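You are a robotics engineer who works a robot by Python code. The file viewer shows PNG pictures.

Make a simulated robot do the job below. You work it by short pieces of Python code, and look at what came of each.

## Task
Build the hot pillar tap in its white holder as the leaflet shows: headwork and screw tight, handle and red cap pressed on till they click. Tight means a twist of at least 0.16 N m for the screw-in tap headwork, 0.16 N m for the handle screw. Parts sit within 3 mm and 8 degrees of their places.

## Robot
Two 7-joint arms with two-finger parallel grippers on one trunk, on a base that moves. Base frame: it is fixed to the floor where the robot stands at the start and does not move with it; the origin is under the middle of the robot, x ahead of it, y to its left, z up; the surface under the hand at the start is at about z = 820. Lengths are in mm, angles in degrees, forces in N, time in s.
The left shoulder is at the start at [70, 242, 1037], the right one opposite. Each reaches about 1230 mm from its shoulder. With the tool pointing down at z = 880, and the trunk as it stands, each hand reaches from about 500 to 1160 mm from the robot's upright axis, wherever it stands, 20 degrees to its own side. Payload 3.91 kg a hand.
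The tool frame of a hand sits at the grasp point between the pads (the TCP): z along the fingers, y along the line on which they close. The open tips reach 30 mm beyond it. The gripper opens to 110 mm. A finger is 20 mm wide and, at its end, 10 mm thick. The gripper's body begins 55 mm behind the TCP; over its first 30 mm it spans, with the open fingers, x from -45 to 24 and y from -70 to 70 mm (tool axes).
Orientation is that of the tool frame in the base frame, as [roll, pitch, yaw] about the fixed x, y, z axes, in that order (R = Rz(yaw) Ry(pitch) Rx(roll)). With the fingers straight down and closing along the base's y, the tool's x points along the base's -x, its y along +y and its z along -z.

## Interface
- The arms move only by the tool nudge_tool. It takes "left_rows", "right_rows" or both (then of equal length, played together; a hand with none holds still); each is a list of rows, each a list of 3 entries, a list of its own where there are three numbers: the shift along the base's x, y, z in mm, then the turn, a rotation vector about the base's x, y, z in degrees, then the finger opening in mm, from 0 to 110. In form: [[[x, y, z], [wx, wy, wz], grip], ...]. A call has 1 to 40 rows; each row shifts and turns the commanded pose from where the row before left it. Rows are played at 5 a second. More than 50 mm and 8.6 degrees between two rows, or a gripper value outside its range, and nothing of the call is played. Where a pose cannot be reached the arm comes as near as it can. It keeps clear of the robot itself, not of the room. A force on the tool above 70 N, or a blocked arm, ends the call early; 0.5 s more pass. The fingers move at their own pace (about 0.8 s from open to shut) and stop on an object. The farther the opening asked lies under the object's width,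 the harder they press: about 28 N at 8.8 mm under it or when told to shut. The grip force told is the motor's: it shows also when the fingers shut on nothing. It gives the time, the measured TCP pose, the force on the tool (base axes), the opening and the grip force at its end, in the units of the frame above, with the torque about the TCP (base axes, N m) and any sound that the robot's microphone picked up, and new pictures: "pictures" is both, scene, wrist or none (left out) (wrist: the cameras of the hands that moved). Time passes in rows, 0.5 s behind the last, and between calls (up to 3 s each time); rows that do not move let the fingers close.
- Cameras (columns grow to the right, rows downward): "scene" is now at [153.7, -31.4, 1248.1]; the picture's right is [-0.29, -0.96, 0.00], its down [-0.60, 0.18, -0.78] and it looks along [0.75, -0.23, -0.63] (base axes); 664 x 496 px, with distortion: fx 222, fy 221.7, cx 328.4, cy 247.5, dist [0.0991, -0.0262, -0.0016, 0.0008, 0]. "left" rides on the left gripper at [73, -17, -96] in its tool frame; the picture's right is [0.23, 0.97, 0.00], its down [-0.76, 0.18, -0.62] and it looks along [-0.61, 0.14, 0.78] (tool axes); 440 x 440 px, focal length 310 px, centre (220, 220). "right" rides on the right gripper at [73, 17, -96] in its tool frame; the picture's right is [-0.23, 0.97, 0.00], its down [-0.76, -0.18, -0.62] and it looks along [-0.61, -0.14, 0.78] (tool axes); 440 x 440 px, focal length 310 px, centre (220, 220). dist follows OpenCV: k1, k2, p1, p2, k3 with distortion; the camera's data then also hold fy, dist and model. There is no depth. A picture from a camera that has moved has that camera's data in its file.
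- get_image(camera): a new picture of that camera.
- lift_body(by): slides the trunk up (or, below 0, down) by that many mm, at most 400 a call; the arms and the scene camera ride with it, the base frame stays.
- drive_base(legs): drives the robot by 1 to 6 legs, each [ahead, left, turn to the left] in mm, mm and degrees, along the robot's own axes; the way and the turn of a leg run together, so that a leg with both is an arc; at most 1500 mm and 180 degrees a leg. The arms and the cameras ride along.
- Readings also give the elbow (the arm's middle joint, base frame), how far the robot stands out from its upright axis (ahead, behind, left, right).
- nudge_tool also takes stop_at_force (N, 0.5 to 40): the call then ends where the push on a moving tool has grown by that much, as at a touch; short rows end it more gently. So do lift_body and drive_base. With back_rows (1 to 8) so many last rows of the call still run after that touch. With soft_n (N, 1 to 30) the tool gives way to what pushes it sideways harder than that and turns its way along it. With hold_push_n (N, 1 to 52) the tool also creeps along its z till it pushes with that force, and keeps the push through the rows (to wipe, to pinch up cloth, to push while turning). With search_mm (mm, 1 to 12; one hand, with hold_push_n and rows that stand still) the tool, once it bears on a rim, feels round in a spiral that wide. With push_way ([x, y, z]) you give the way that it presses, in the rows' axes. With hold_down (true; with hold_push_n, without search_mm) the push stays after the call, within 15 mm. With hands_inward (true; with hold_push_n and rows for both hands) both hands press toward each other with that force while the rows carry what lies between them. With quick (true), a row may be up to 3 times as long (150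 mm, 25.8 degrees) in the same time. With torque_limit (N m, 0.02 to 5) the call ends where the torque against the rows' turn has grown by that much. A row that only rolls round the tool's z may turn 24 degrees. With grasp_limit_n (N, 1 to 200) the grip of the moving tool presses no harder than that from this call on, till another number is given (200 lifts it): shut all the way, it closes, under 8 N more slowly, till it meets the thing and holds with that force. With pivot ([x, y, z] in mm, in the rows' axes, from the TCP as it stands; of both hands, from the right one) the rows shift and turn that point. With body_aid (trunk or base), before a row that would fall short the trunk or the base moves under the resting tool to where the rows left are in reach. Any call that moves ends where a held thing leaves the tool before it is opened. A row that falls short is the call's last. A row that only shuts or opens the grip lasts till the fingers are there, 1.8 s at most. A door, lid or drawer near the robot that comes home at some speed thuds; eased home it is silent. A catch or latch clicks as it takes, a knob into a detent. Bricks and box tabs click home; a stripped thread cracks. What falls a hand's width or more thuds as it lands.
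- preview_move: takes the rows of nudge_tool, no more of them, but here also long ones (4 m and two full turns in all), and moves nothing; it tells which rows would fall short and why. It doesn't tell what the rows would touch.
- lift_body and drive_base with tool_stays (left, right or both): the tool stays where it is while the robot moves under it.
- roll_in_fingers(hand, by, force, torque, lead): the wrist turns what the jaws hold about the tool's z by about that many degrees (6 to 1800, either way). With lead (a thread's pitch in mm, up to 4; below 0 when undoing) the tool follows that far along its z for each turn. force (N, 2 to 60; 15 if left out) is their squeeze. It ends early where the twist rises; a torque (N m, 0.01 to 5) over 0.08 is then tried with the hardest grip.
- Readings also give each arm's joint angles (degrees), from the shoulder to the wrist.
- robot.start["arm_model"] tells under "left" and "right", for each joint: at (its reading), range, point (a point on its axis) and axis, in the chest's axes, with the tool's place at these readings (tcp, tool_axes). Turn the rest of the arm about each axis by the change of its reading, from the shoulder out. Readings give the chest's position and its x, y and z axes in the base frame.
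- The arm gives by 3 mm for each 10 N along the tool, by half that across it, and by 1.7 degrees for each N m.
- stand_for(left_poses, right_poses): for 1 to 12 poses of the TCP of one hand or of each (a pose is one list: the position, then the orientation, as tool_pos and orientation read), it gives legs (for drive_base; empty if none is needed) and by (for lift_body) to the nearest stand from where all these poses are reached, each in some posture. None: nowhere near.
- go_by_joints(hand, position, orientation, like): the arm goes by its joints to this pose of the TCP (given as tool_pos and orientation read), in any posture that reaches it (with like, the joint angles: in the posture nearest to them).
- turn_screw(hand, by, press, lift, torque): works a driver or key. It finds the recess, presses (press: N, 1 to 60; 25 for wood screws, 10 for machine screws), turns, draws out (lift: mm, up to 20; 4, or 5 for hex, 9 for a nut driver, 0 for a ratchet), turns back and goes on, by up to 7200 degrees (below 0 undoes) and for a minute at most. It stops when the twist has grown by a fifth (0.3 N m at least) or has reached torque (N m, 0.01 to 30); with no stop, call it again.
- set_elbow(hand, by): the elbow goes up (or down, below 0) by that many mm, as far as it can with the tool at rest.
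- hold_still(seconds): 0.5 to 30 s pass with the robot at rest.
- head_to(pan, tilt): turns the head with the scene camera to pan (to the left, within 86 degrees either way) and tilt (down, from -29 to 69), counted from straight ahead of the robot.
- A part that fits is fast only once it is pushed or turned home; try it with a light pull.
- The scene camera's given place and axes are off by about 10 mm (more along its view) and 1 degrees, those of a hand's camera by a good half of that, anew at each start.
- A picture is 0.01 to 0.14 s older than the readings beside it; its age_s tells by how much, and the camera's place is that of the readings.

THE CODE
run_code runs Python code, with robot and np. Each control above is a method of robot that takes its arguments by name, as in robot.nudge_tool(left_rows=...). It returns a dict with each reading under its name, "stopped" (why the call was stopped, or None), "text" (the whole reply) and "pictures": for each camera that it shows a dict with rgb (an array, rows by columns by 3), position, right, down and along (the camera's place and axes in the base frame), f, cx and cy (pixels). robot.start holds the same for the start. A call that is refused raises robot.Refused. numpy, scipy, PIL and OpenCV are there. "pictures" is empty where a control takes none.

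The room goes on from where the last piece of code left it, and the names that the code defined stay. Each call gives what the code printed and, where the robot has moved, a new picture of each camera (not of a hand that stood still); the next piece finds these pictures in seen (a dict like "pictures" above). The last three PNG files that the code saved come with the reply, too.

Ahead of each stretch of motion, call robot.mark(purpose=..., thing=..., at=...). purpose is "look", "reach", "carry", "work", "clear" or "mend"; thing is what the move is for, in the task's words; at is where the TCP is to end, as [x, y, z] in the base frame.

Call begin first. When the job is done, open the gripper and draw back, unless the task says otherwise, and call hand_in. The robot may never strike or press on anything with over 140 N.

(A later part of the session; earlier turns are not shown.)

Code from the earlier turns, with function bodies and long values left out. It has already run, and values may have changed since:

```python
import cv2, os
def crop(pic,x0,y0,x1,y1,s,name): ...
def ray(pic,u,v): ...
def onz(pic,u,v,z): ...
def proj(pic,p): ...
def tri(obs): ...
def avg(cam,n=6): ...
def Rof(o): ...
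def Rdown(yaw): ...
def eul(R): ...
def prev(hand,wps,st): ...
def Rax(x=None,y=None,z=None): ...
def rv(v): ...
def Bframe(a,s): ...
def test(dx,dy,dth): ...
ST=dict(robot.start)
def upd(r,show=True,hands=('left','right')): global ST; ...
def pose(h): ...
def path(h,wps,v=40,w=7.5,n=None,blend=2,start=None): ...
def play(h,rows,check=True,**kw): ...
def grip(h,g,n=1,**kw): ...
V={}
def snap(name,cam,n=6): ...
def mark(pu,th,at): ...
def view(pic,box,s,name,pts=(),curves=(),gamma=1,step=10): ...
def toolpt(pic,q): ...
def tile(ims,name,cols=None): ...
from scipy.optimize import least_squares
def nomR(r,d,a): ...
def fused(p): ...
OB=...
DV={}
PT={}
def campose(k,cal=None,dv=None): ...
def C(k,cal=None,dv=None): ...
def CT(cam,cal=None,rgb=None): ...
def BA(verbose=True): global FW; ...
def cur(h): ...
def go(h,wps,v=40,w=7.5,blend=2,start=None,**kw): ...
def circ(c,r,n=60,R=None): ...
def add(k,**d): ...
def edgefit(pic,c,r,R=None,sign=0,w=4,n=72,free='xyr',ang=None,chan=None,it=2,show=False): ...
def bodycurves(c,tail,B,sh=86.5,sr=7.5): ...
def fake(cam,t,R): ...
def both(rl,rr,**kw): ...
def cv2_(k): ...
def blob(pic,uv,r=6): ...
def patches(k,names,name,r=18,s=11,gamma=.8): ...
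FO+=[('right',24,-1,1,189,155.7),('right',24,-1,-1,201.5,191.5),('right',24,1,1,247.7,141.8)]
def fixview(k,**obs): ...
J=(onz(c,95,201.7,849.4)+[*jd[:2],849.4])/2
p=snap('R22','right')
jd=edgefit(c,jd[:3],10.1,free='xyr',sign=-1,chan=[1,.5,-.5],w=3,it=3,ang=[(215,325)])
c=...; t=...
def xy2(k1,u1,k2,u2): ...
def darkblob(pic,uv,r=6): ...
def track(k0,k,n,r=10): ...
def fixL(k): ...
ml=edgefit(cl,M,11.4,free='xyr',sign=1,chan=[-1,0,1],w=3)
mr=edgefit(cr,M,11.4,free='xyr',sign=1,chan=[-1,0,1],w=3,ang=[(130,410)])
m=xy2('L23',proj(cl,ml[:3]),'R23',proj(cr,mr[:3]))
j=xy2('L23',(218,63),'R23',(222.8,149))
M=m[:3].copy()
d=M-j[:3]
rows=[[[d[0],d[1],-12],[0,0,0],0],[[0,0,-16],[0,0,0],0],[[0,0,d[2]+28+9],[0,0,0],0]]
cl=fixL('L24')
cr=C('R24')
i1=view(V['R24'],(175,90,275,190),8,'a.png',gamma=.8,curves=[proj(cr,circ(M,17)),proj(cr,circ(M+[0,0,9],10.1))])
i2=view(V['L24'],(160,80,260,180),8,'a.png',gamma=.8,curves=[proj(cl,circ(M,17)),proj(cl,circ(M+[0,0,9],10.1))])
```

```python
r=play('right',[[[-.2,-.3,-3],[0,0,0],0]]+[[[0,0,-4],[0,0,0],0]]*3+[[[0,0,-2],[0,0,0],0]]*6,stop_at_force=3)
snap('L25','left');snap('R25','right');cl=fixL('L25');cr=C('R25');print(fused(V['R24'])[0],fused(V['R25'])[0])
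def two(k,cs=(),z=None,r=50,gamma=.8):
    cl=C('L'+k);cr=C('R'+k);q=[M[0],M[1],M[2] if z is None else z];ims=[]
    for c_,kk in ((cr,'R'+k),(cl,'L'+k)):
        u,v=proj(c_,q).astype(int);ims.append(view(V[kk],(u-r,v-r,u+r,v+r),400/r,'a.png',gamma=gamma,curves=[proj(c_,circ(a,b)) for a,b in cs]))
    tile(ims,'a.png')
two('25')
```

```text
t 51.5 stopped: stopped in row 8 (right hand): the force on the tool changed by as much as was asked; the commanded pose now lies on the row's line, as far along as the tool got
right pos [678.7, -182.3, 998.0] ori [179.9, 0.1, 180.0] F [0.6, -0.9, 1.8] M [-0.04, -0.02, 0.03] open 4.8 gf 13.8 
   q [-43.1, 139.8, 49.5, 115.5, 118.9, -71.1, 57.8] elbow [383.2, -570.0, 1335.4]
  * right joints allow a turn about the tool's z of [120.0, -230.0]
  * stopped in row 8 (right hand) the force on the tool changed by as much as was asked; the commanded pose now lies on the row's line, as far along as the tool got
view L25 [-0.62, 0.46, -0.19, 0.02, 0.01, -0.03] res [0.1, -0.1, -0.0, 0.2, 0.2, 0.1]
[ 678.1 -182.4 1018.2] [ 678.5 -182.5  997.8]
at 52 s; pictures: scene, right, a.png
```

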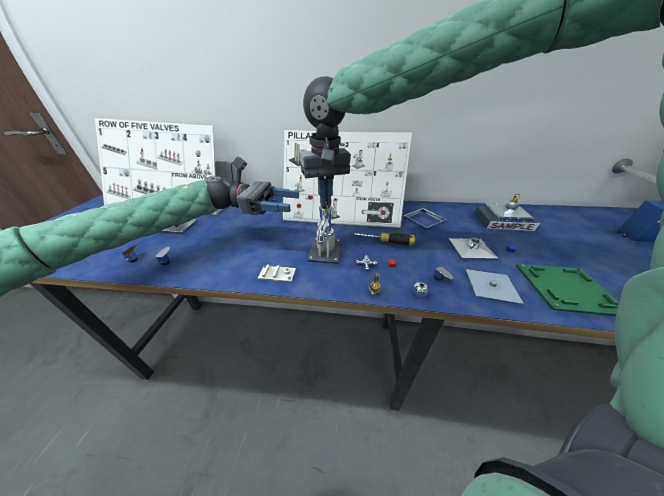

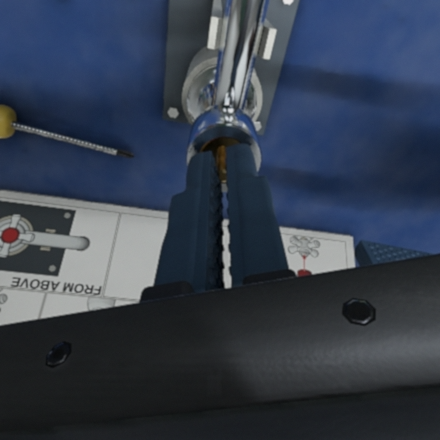

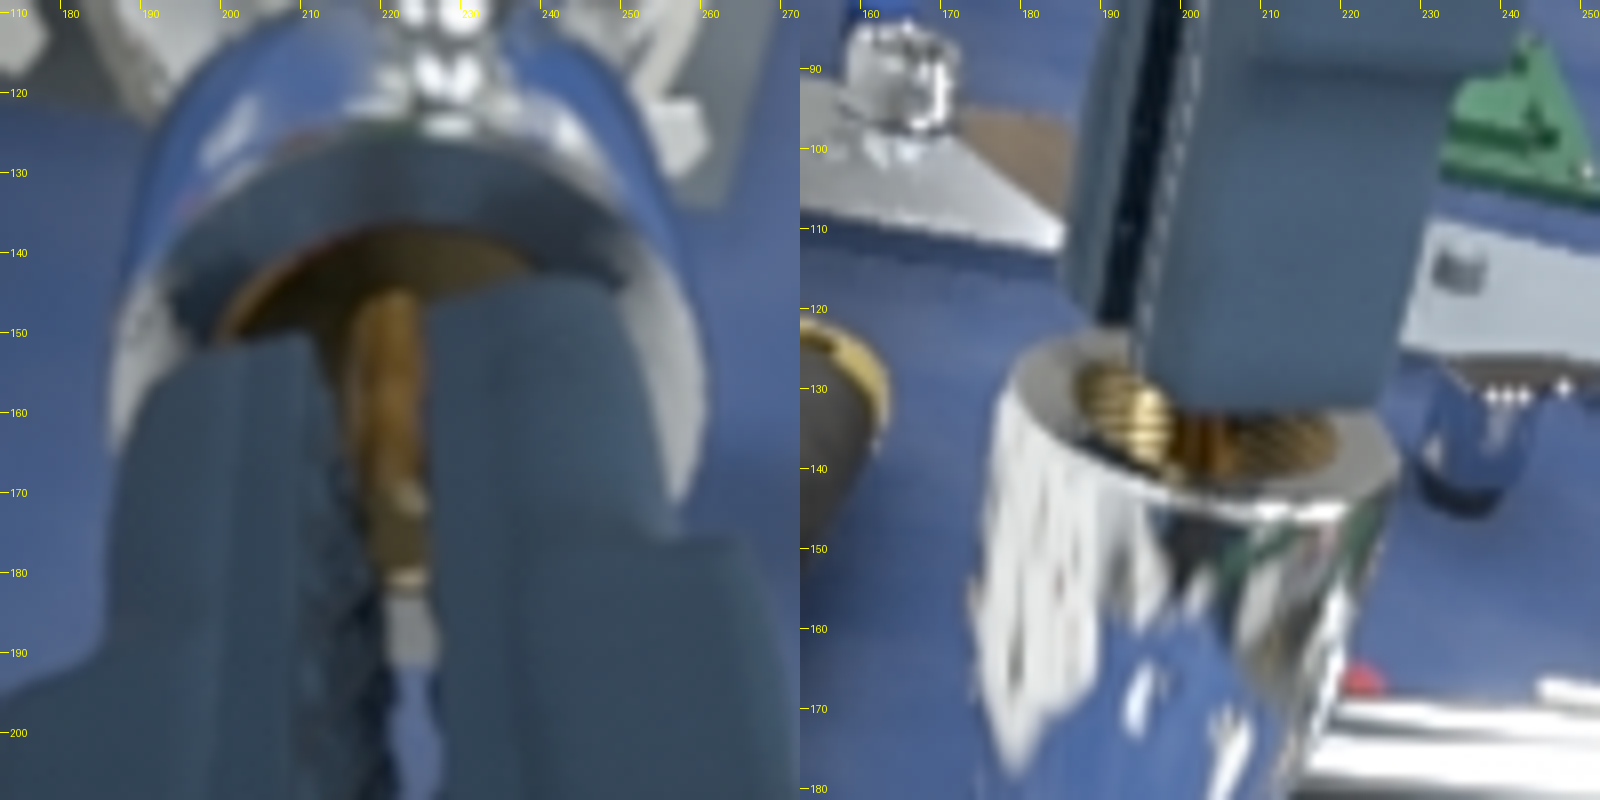

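```python
add('R21',spin=(48.5,151.7),j2=(221,175.7));add('R20',j2=(95,201.7),handle=(47.7,285.7),bolt=(411.8,211.3),c2=(404,195.7),c3=(364.3,257.8));add('S20',j2=(352.5,275.6),spin=(377,273.6),shroud=(421.5,284.6),handle=(366.4,259.2))
FO+=[('right',4.8,-1,1,211,150.3),('right',4.8,1,1,226,147)]
BA(False);SP=PT['spin'];print(SP,PT['j2'])
c=C('R21')
def zon(c,uv,xy):
    o,d=ray(c,*uv);k=((np.array(xy[:2])-o[:2])@d[:2])/(d[:2]@d[:2]);return o+d*k
hc=zon(c,(88.5,108.5),SP);print('hex top',hc)
hx=[onz(c,u,v,hc[2]) for u,v in ((72.5,75.5),(108,85),(121.5,118),(104.5,139),(55.5,100))]
for q in hx: d=q-hc;print(np.hypot(*d[:2]).round(1),np.degrees(np.arctan2(d[1],d[0])).round(1))
fl=edgefit(c,[*SP[:2],hc[2]-10],15.5,free='zr',ang=[(200,400)],sign=-1,chan=[1,.5,-1],w=6,it=3)
view(V['L18'],(295,155,355,225),12,'b.png',gamma=.8,curves=[proj(C('L18'),circ([*SP[:2],z],r)) for z,r in ((fl[2],fl[3]),(hc[2],13),(821,10.5))])
```

```text
left [2.18, 0.22, 5.25, 0.06, 0.13, -0.06] sd [0.29, 0.26, 0.33, 0.11, 0.1, 0.08]
right [-6.61, -2.41, 4.12, -0.11, -0.43, 1.01] sd [0.4, 0.33, 0.36, 0.16, 0.12, 0.09]
scene [-1.72, -2.66, 0.99, 0.46, -0.16, -0.04] sd [2.54, 2.78, 2.63, 0.3, 0.26, 0.18]
fw [9.6 0.9] cost 31.2 big [('fleft110-1-1', array([-0.1, -1. ]))]
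[ 475.3 -248.1  879.8] [ 514.  -204.8  848.1]
hex top [ 475.1 -248.2  842.8]
12.3 178.3
12.9 118.1
12.7 58.4
13.0 0.5
12.2 -119.7
fit [475.26, -248.12, 829.77, 14.1] med res 0.1
at 52 s; pictures: b.png
```

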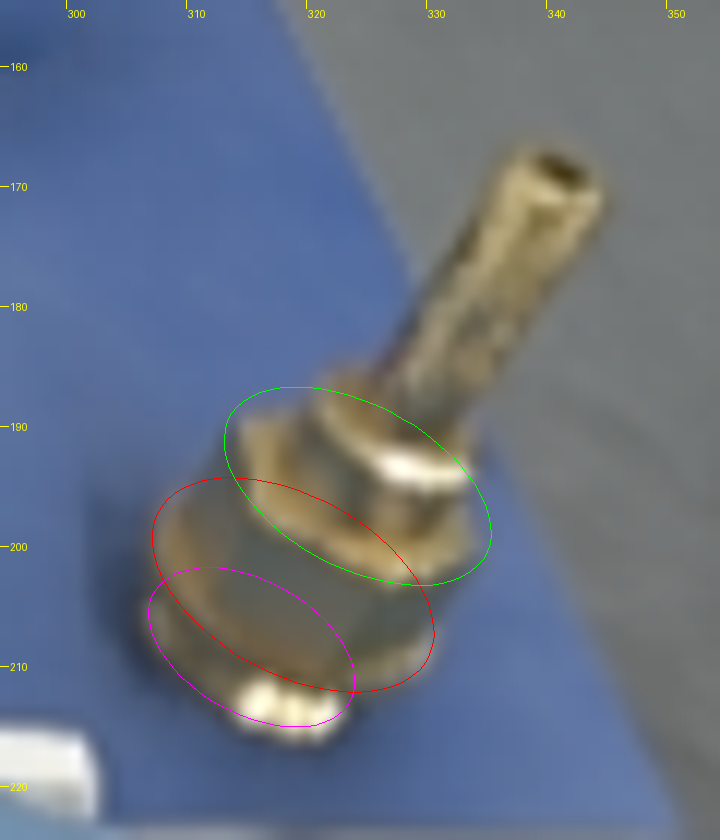

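```python
t,R=cur('right')
mark('clear','brass jumper',t+[0,0,30])
grip('right',18)
mark('reach','screw-in tap headwork',[SP[0],SP[1],863.5])
go('right',[(t+[0,0,35],None,18),([520,-240,1010],Rdown(45),38),([SP[0],SP[1],950],Rdown(59),38),([SP[0],SP[1],918],None,38)],v=35,blend=1.6)
snap('L26','left');p=snap('R26','right');c=C('R26');cl=fixL('L26')
i1=view(p,(160,80,290,210),6,'a.png',gamma=.8,pts=[proj(c,SP)]+[proj(c,q) for q in hx])
i2=view(V['L26'],(160,80,260,180),8,'a.png',gamma=.8,pts=[proj(cl,M),proj(cl,M+[0,0,12])]);tile([i1,i2],'a.png')
```

```text
t 52.2 stopped: None
right pos [677.9, -183.0, 997.1] ori [179.9, 0.0, -179.9] F [-0.1, 0.6, -0.1] M [0.0, 0.01, 0.03] open 17.9 gf 0.0 
   q [-43.2, 139.8, 49.5, 115.5, 119.0, -71.0, 57.8] elbow [383.7, -570.7, 1334.0]
  * left_mean force [0.07, 0.11, -0.18]
  * right_mean force [0.24, -0.12, 0.58]
  * right joints allow a turn about the tool's z of [120.0, -230.0]
t 55.0 stopped: None
right pos [474.9, -247.6, 920.5] ori [-179.7, 0.4, -121.5] F [0.5, -0.4, -0.5] M [0.02, 0.01, 0.0] open 37.8 gf 0.2 
   q [-42.7, 119.6, 49.8, 143.2, 104.5, -74.5, 14.4] elbow [286.4, -698.8, 1235.9]
  * right joints allow a turn about the tool's z of [170.0, -180.0]
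view L26 [-0.3, 0.33, -0.25, 0.02, 0.0, -0.01] res [0.1, -0.3, 0.1, 0.1, -0.0, 0.3]
at 55 s; pictures: scene, right, left, a.png
```

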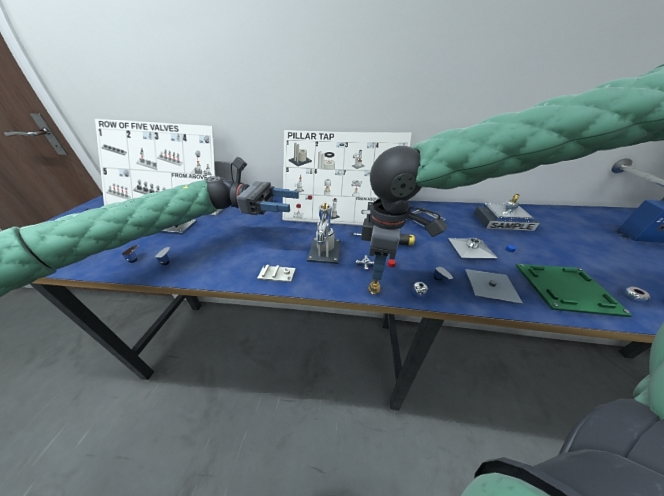

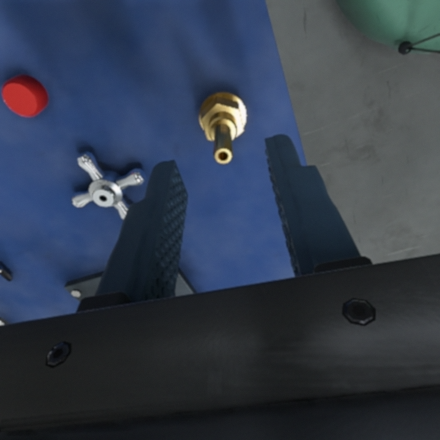

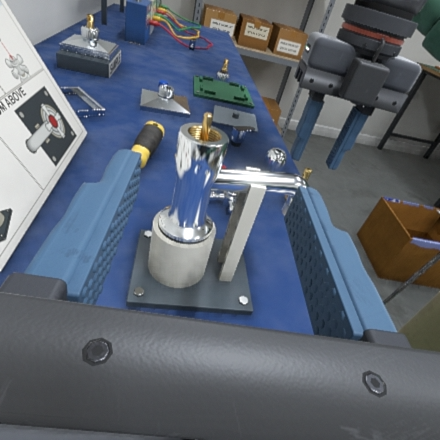

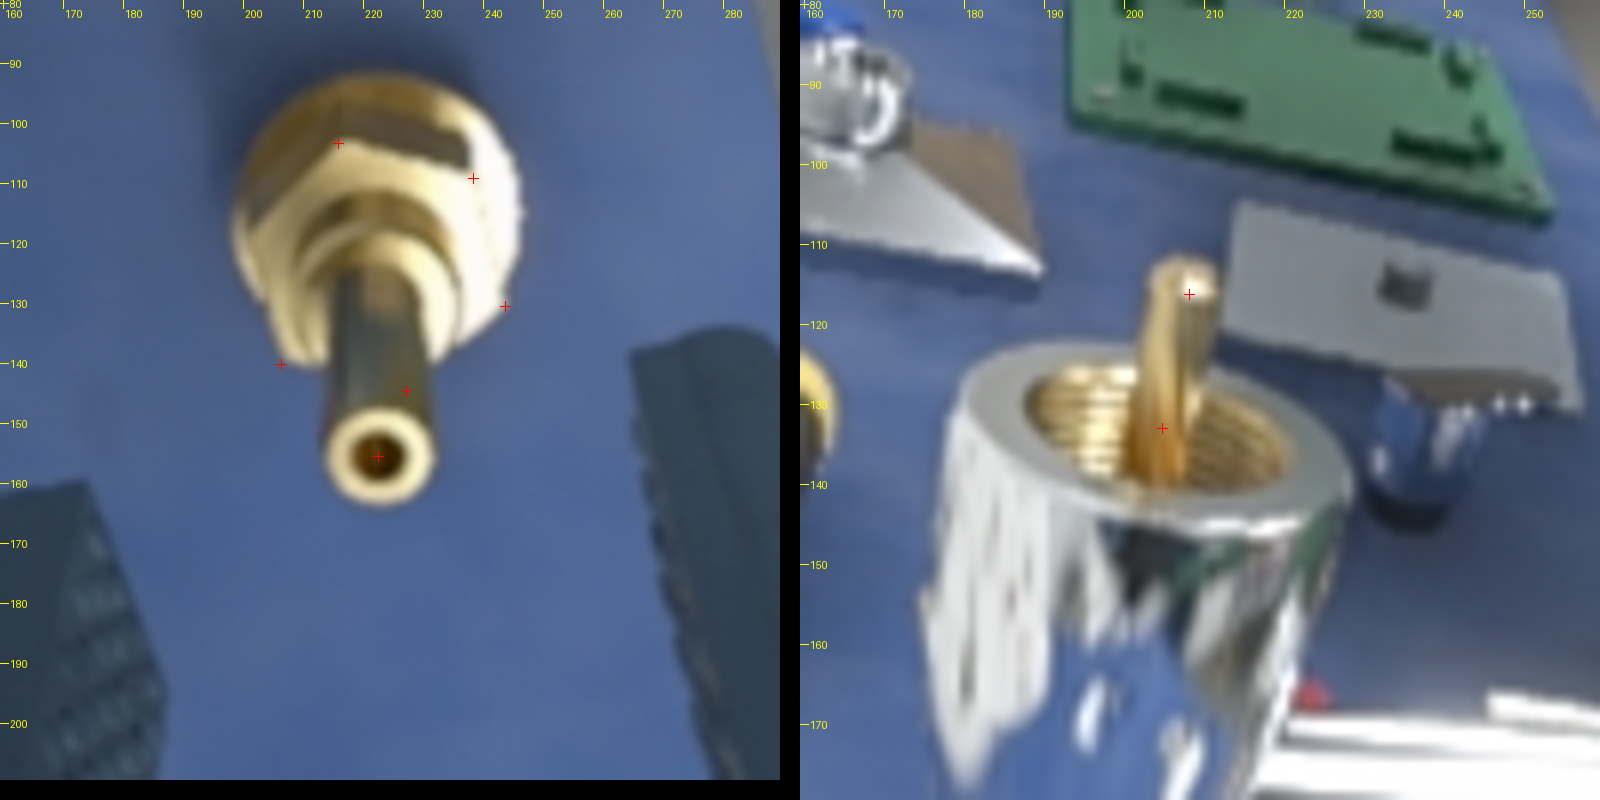

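```python
go('right',[([SP[0],SP[1],863.5],Rdown(59),38)],v=25)
p=snap('R27','right');c=C('R27');print(fused(p)[0],np.round(c['tR'].apply([0,0,1]),4).tolist())
x=edgefit(c,SP,4.3,free='xyr',sign=-1,w=4,it=3);print(c['tR'].inv().apply(x[:3]-c['tp']))
view(p,(150,110,300,260),6,'a.png',gamma=.8,pts=[proj(c,SP)]+[proj(c,q) for q in hx])
```

```text
t 56.1 stopped: None
right pos [474.4, -247.9, 863.5] ori [179.7, -0.2, -120.9] F [0.2, -0.1, -0.1] M [0.02, -0.01, 0.02] open 37.8 gf 0.0 
   q [-47.9, 120.9, 46.4, 143.7, 97.5, -70.7, 16.3] elbow [310.4, -695.0, 1219.7]
  * right joints allow a turn about the tool's z of [160.0, -180.0]
[ 474.6 -247.6  864.2] [-0.0059, -0.0011, -1.0]
fit [475.86, -247.57, 879.76, 4.0] med res 0.3
[ -0.6  -1.  -15.6]
at 56 s; pictures: scene, right, a.png
```

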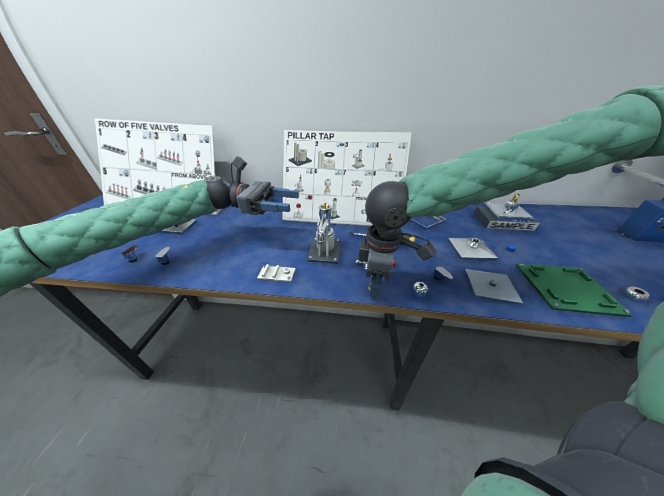

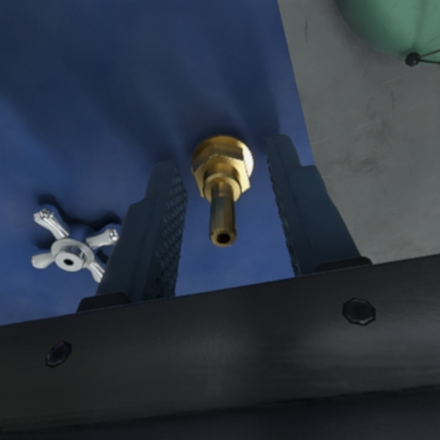

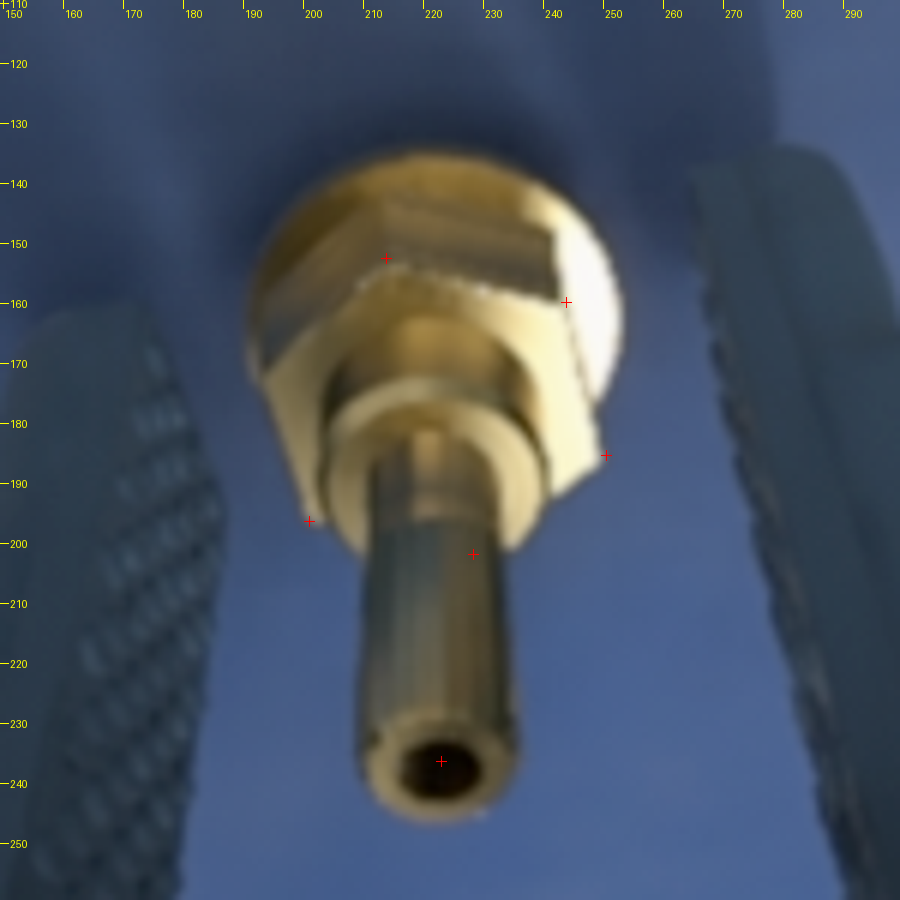

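```python
F=lambda v:[float(x) for x in v]
r=play('right',[[F(c['tR'].apply([-.6,-.8,0])),[0,0,0],38],[[0,0,0],[0,0,0],0]],grasp_limit_n=200)
p=snap('R28','right');c=C('R28')
x=edgefit(c,x[:3],4.0,free='xyr',sign=-1,w=4,it=3);print(c['tR'].inv().apply(x[:3]-c['tp']))
x=edgefit(c,[*x[:2],829.8],14.1,free='xy',ang=[(200,340)],sign=-1,chan=[1,.5,-1]);print(c['tR'].inv().apply(x[:3]-c['tp']))
if 18<ST['right_opening']<24:
    mark('carry','screw-in tap headwork',[M[0],M[1],1003])
    t=c['tp']
    go('right',[(t+[8,0,60],None,None),([570,-230,1020],Rdown(115),None),([677.5,-182,1040],Rdown(179),None)],blend=3,w=8)
    snap('L29','left');snap('R29','right');cl=fixL('L29');cr=C('R29');print(cr['tp'],np.round(cr['tR'].apply([0,0,1]),4).tolist())
    two('29',[(M,17),(toolpt(cr,[0,0,34]),14.1),(toolpt(cr,[0,0,43]),10.5)],z=985,r=65)
```

```text
t 56.8 stopped: None
right pos [474.6, -247.8, 863.5] ori [179.7, -0.2, -120.9] F [0.5, 0.2, 0.2] M [0.01, -0.02, 0.02] open 24.4 gf 28.0 
   q [-47.9, 120.9, 46.4, 143.6, 97.5, -70.5, 16.2] elbow [311.0, -691.3, 1219.6]
  * right joints allow a turn about the tool's z of [160.0, -180.0]
fit [474.14, -246.22, 879.76, 5.46] med res 1.4
[ -0.3   1.5 -15.9]
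fit [474.95, -247.44, 829.8, 14.1] med res 0.11
[ 0.2 -0.1 34.1]
at 57 s; pictures: scene, right
```

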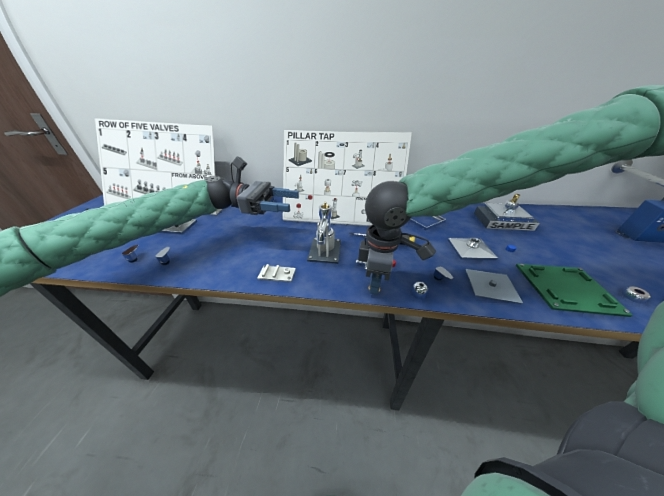

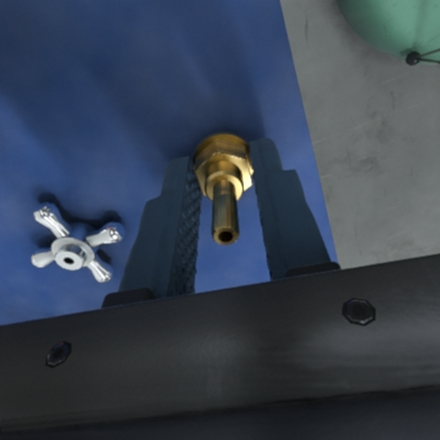

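```python
ct=CT('right')
view(V['R28'],(160,110,290,260),8,'a.png',gamma=.6,curves=[proj(ct,circ([0,0,-16],4)),proj(ct,circ([0,0,34],14.1)),proj(ct,[[9.6,12.2,30],[9.6,12.2,21],[-9.6,12.2,21],[-9.6,-12.2,21],[9.6,-12.2,21],[9.6,-12.2,30]])])
```

```text
at 57 s; pictures: a.png
```

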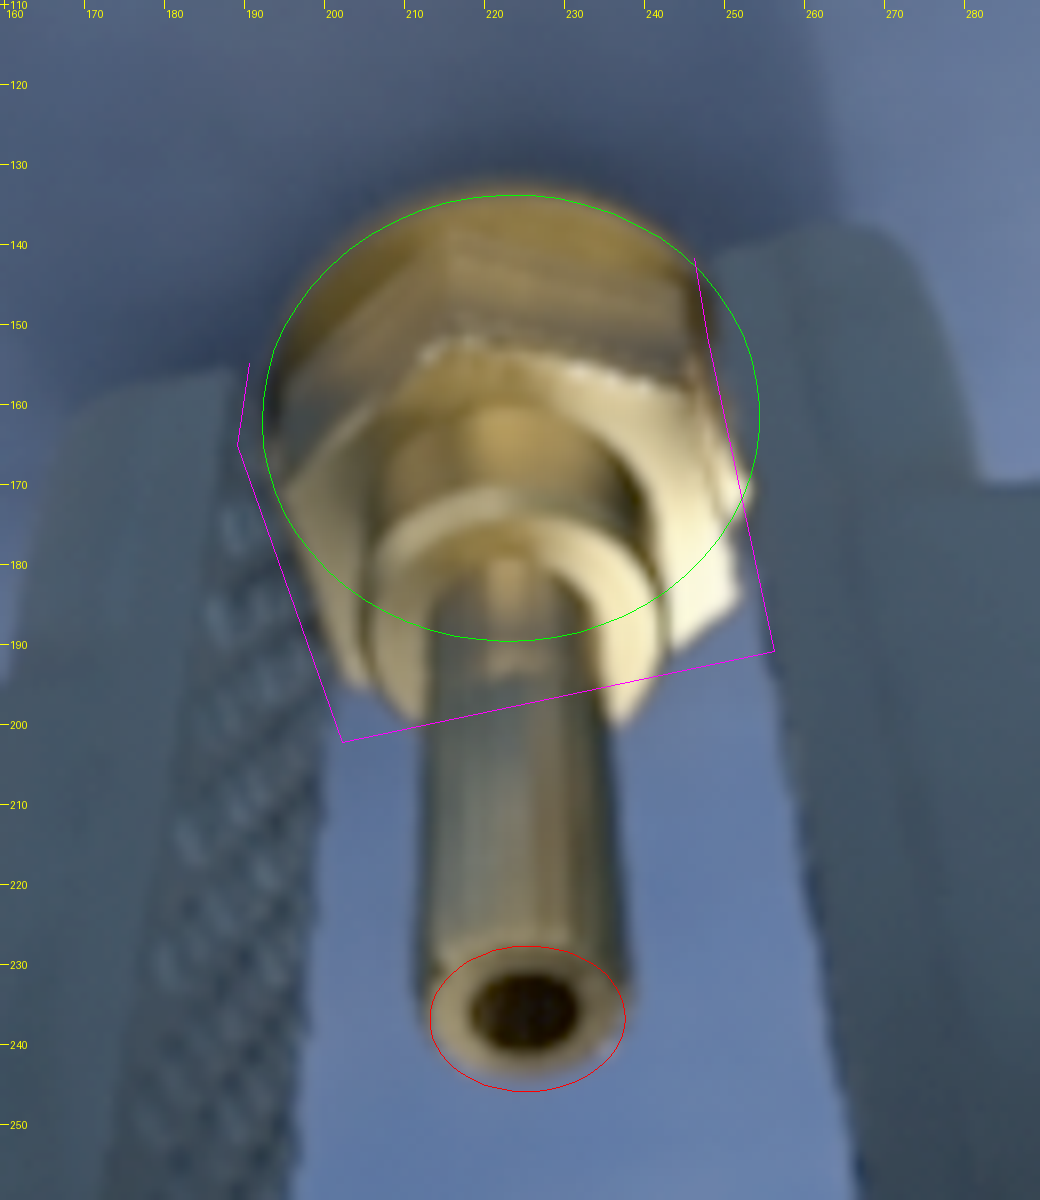

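```python
mark('carry','screw-in tap headwork',[M[0],M[1],1003])
t=c['tp']
go('right',[(t+[8,0,60],None,None),([570,-230,1020],Rdown(115),None),([677.5,-182,1040],Rdown(179),None)],blend=3,w=8)
snap('L29','left');snap('R29','right');cl=fixL('L29');cr=C('R29');print(cr['tp'],np.round(cr['tR'].apply([0,0,1]),4).tolist())
two('29',[(M,17),(toolpt(cr,[0,0,34]),14.1),(toolpt(cr,[0,0,43]),10.5)],z=985,r=65)
```

```text
t 61.1 stopped: None
right pos [678.3, -182.4, 1037.8] ori [-179.7, 0.0, -1.2] F [-1.3, 0.0, 0.2] M [-0.04, -0.01, -0.04] open 24.4 gf 27.8 
   q [-51.8, 134.7, 65.1, 114.0, 114.9, -82.9, -117.5] elbow [398.0, -604.9, 1277.3]
  * right joints allow a turn about the tool's z of [300.0, -50.0]
view L29 [-0.4, 0.4, -0.34, 0.02, 0.0, -0.03] res [0.1, -0.1, -0.1, 0.2, 0.3, 0.1]
[ 677.7 -183.4 1037.8] [0.0002, 0.0052, -1.0]
at 61 s; pictures: scene, right, a.png
```

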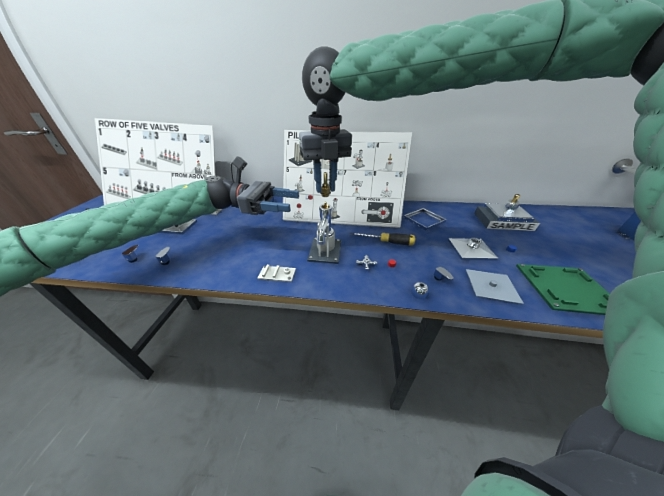

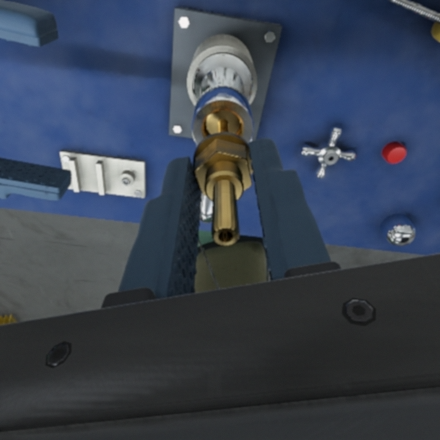

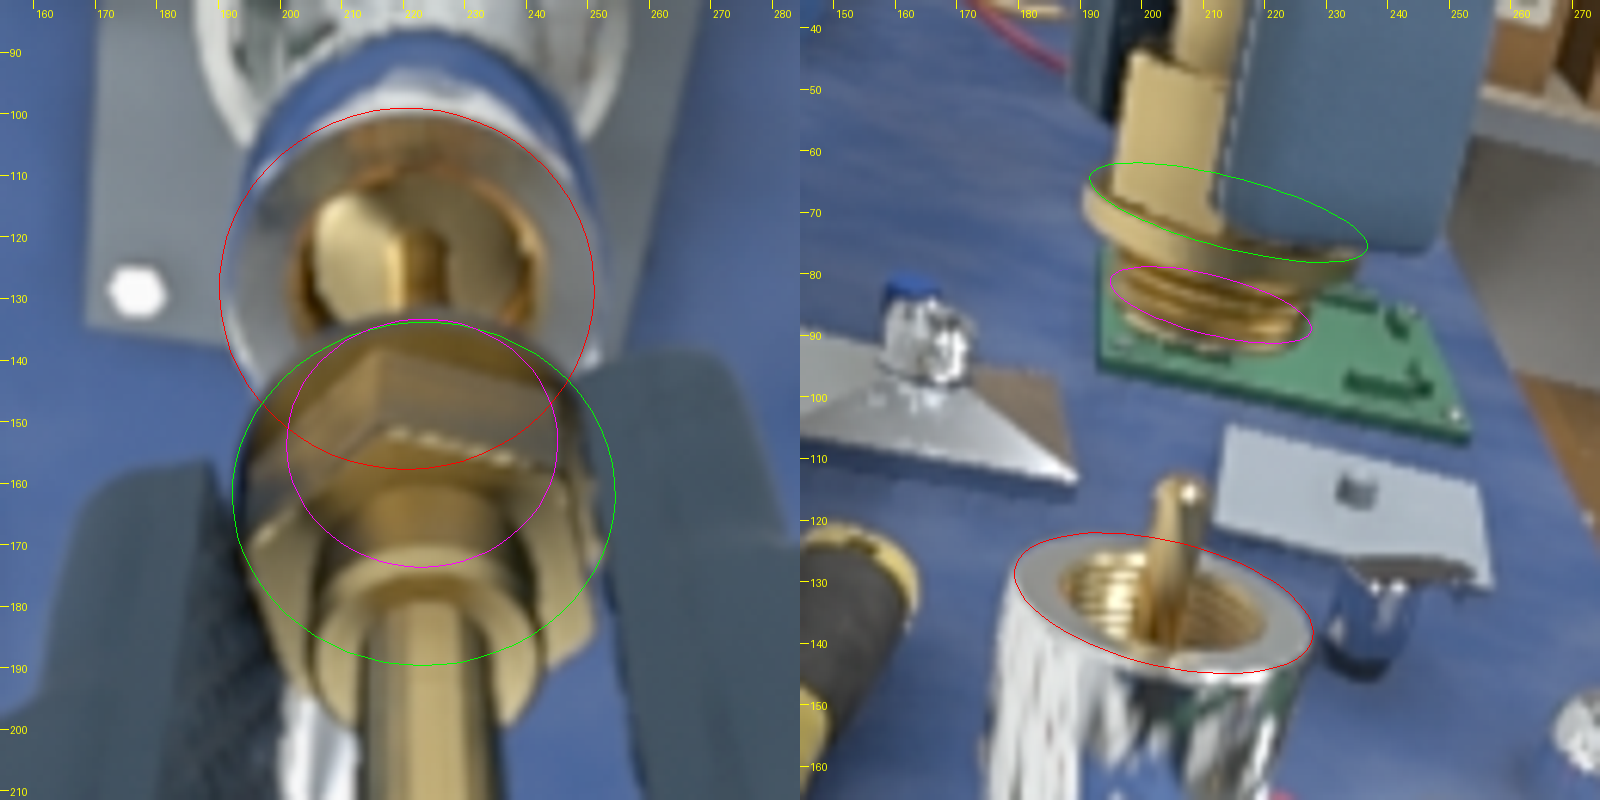

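```python
cr=fixview('R29',hbFL=(176.8,129),hbBL=tuple(blob(cr,proj(cr,PT['hbBL']),8)))
m=xy2('L29',(203.4,133.6),'R29',(221.9,128.5));s_=xy2('L29',(206.3,114.5),'R29',(222.4,136));h=xy2('L29',(210.6,86.3),'R29',(223.0,153));print(m,s_,h,cr['tp'])
d=(m[:3]+s_[:3])/2-h[:3];print(d)
tilt=np.degrees(np.cross(cr['tR'].apply([0,0,1]),[0,0,-1]));dd=rv(tilt).apply([0,0,-43])-[0,0,-43]
play('right',[[F([d[0]-dd[0],d[1]-dd[1],-7]),F(tilt),0],[[0,0,-9],[0,0,0],0]])
snap('L30','left');snap('R30','right');cl=fixL('L30');cr=C('R30');print(cr['tp'],np.round(cr['tR'].apply([0,0,1]),4).tolist())
cr=fixview('R30',hbFL=tuple(blob(cr,proj(cr,PT['hbFL']),7)),hbBL=tuple(blob(cr,proj(cr,PT['hbBL']),8)))
two('30',[(m[:3],17),([m[0],m[1],986.5],14.1)],z=975,r=50)
```

```text
view R29 [0.04, 0.89, 0.14, 0.04, -0.0, 0.01] res [-0.1, 0.0, -0.2, 0.1]
[ 677.2 -181.7  962.6  962.1] [ 677.8 -182.   976.1  973.7] [ 678.6 -182.4  994.2  995.1] [ 677.8 -182.5 1038. ]
[ -1.1   0.6 -24.8]
t 62.0 stopped: None
right pos [678.0, -180.5, 1020.6] ori [179.9, 0.3, -1.1] F [0.0, -1.3, 0.4] M [0.03, 0.02, -0.01] open 24.4 gf 28.1 
   q [-53.1, 134.8, 65.0, 114.5, 113.8, -82.5, -116.9] elbow [404.8, -603.2, 1268.7]
  * right joints allow a turn about the tool's z of [300.0, -50.0]
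view L30 [-0.44, 0.33, -0.4, 0.02, 0.01, -0.02] res [0.1, -0.2, -0.2, 0.1, 0.2, 0.3]
[ 678.5 -181.4 1020.7] [-0.0047, -0.0022, -1.0]
view R30 [-0.8, 0.38, 0.23, 0.02, 0.04, 0.01] res [0.1, 0.2, -0.1, 0.1]
at 62 s; pictures: scene, right, a.png
```

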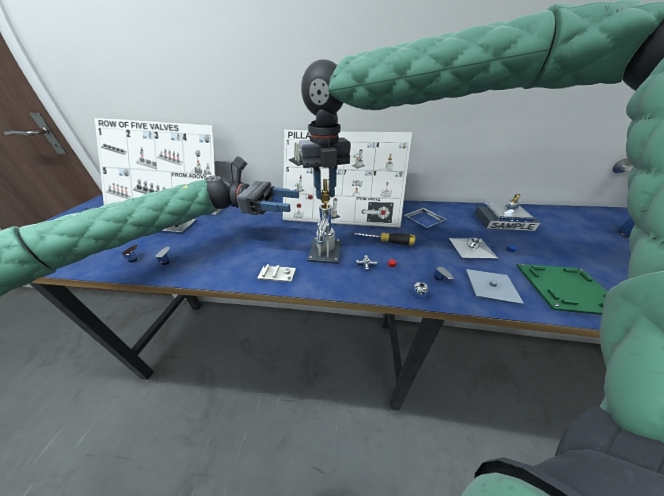

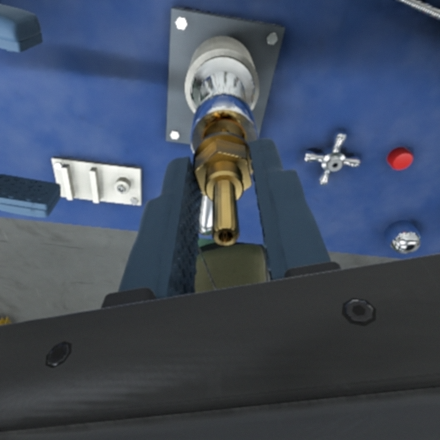

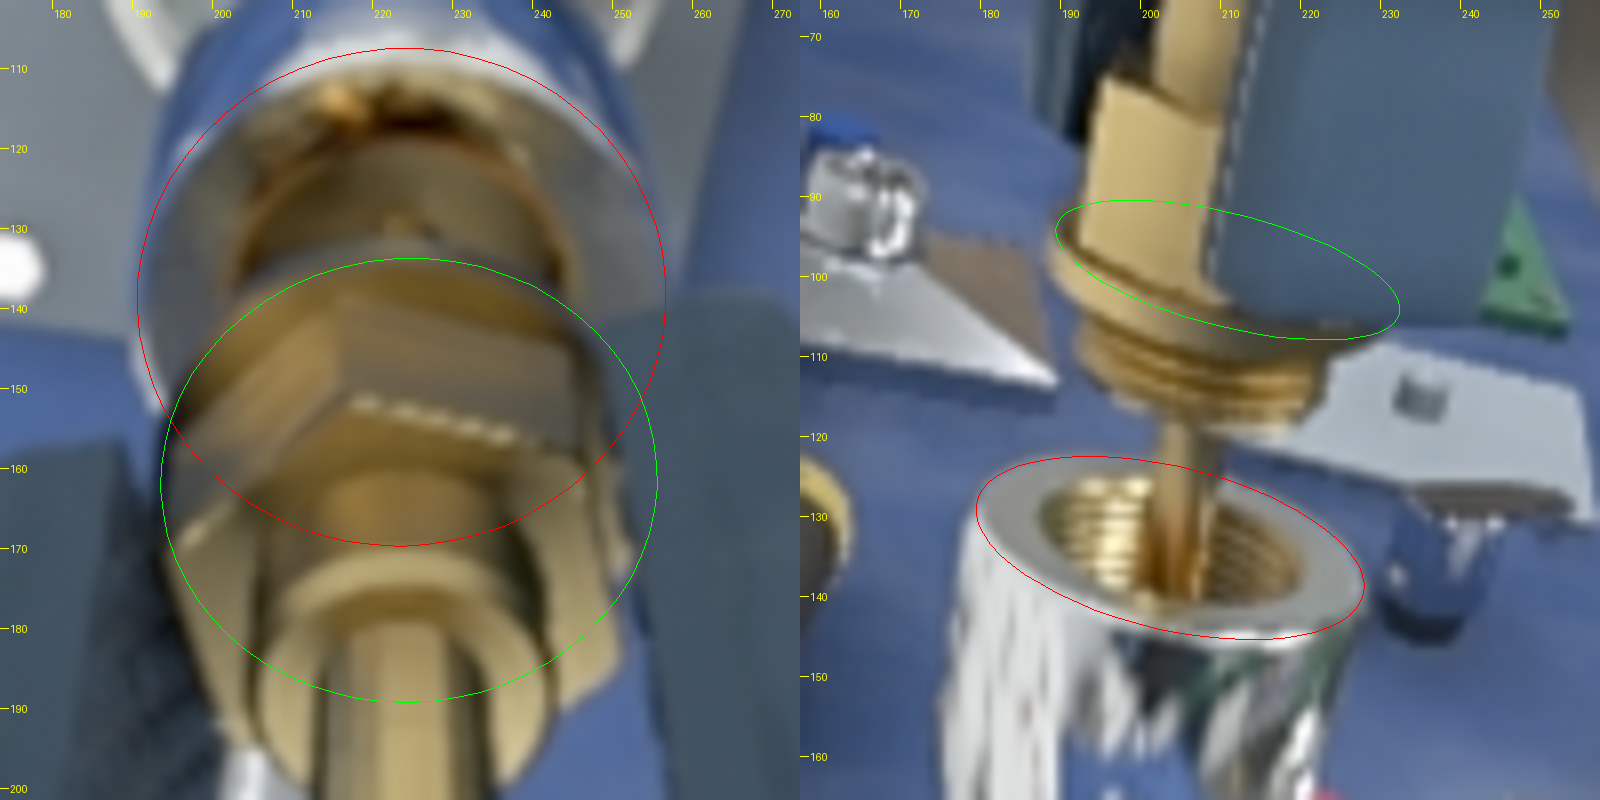

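```python
M=np.array([677.2,-181.7,962.5])
r=play('right',[[[-.5,-.2,-2],[0,0,0],0]]+[[[0,0,-3],[0,0,0],0]]*3+[[[0,0,-2],[0,0,0],0]]*7,stop_at_force=4)
def look(k,**kw):
    global cl,cr
    snap('L'+k,'left');snap('R'+k,'right');cl=fixL('L'+k);cr=C('R'+k);print('right tcp',cr['tp'],np.round(cr['tR'].apply([0,0,1]),4).tolist())
    two(k,**kw)
look('31',z=970)
```

```text
t 64.3 stopped: stopped in row 9 (right hand): the force on the tool changed by as much as was asked; the commanded pose now lies on the row's line, as far along as the tool got
right pos [677.1, -182.4, 1005.4] ori [-180.0, 0.3, -1.1] F [-0.2, 1.7, -1.6] M [0.03, -0.04, -0.01] open 24.4 gf 27.5 
   q [-53.6, 134.6, 64.1, 115.2, 112.9, -81.2, -116.6] elbow [403.4, -601.6, 1264.8]
  * right joints allow a turn about the tool's z of [300.0, -50.0]
  * stopped in row 9 (right hand) the force on the tool changed by as much as was asked; the commanded pose now lies on the row's line, as far along as the tool got
view L31 [-0.2, 0.41, -0.33, 0.02, 0.0, -0.02] res [0.0, -0.1, -0.0, 0.1, 0.1, 0.2]
right tcp [ 677.1 -183.3 1005.6] [-0.0051, -0.0001, -1.0]
at 64 s; pictures: scene, right, a.png
```

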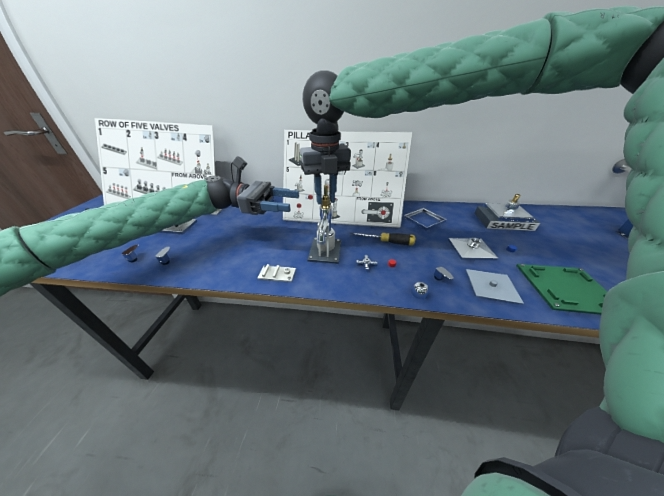

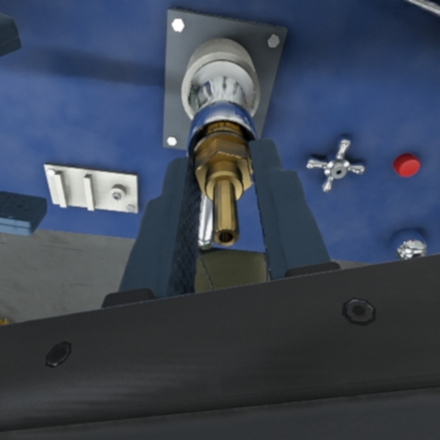

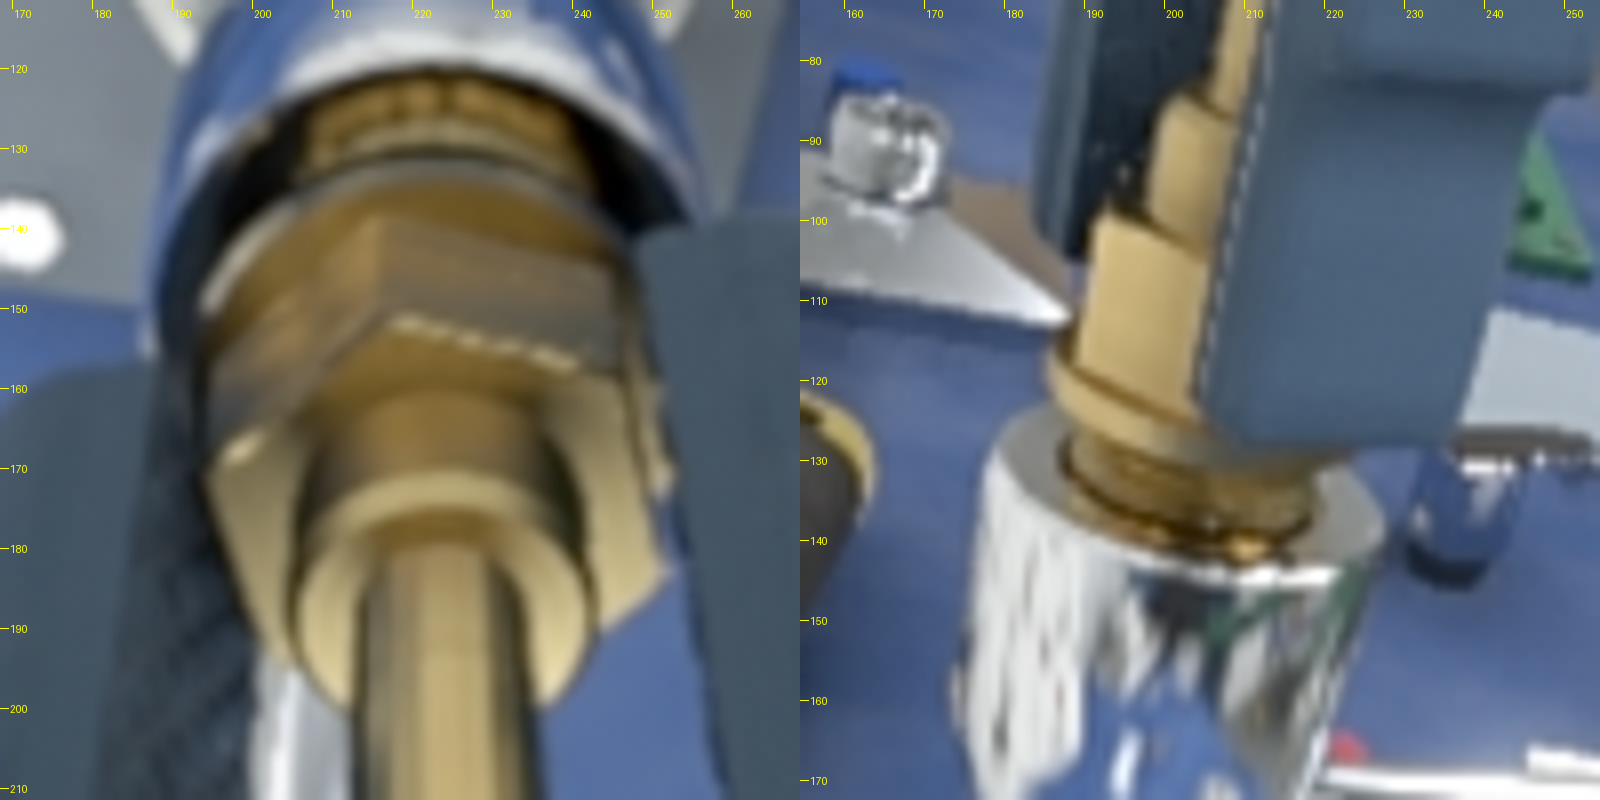

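```python
mark('work','screw-in tap headwork',[M[0],M[1],999])
zz=np.array([0,0,-1.])
r=play('right',[[[0,.3,0],[0,0,0],0]]+[[[0,0,0],F(zz*18),0]]*15,hold_push_n=4,torque_limit=.25)
print(r['text'])
look('32',z=970)
```

```text
t 68.3 stopped: None
right pos [677.2, -180.5, 1005.2] ori [179.9, 0.1, 88.9] F [0.3, -0.7, 1.2] M [-0.01, -0.17, 0.03] open 24.4 gf 28.3 
   q [-33.9, 147.4, 37.1, 115.4, 128.0, -62.4, 142.4] elbow [352.5, -516.5, 1407.4]
  * right joints allow a turn about the tool's z of [30.0, -320.0]
clock: 68.3
left_tool_pos: [723.9, -76.5, 975.5]
left_orientation: [-135.5, -89.4, -162.2]
left_wrist_force: [-0.5, -0.2, 0.8]
left_wrist_torque: [-0.02, -0.03, -0.02]
left_opening: 69.4
left_grip_force: 0.0
left_joint angles: [81.0, 33.9, -83.4, 96.4, -9.6, 55.9, -87.6]
left_elbow: [535.1, 515.1, 967.3]
right_tool_pos: [677.2, -180.5, 1005.2]
right_orientation: [179.9, 0.1, 88.9]
right_wrist_force: [0.3, -0.7, 1.2]
right_wrist_torque: [-0.01, -0.17, 0.03]
right_opening: 24.4
right_grip_force: 28.3
right_joint angles: [-33.9, 147.4, 37.1, 115.4, 128.0, -62.4, 142.4]
right_elbow: [352.5, -516.5, 1407.4]
right joints allow a turn about the tool's z of: [30.0, -320.0]
trunk travel left (down, up): [-484.0, 456.0]
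robot x, y, heading: [-0.3, 1.4, -0.1]
stands out: [869.0, 270.0, 599.0, 611.0]
chest position: [10.6, -0.2, 1037.9]
chest axes: [[1.0, 0.0, -0.0098], [0.0, 1.0, 0.0004], [0.0098, -0.0004, 1.0]]
head pan, tilt: [-17.0, 38.3]
view L32 [-0.46, 0.39, -0.34, 0.02, 0.01, -0.02] res [0.2, 0.1, -0.2, 0.1, 0.1, 0.0]
right tcp [ 677.2 -181.3 1004.8] [0.0022, -0.003, -1.0]
at 68 s; pictures: scene, right, a.png
```

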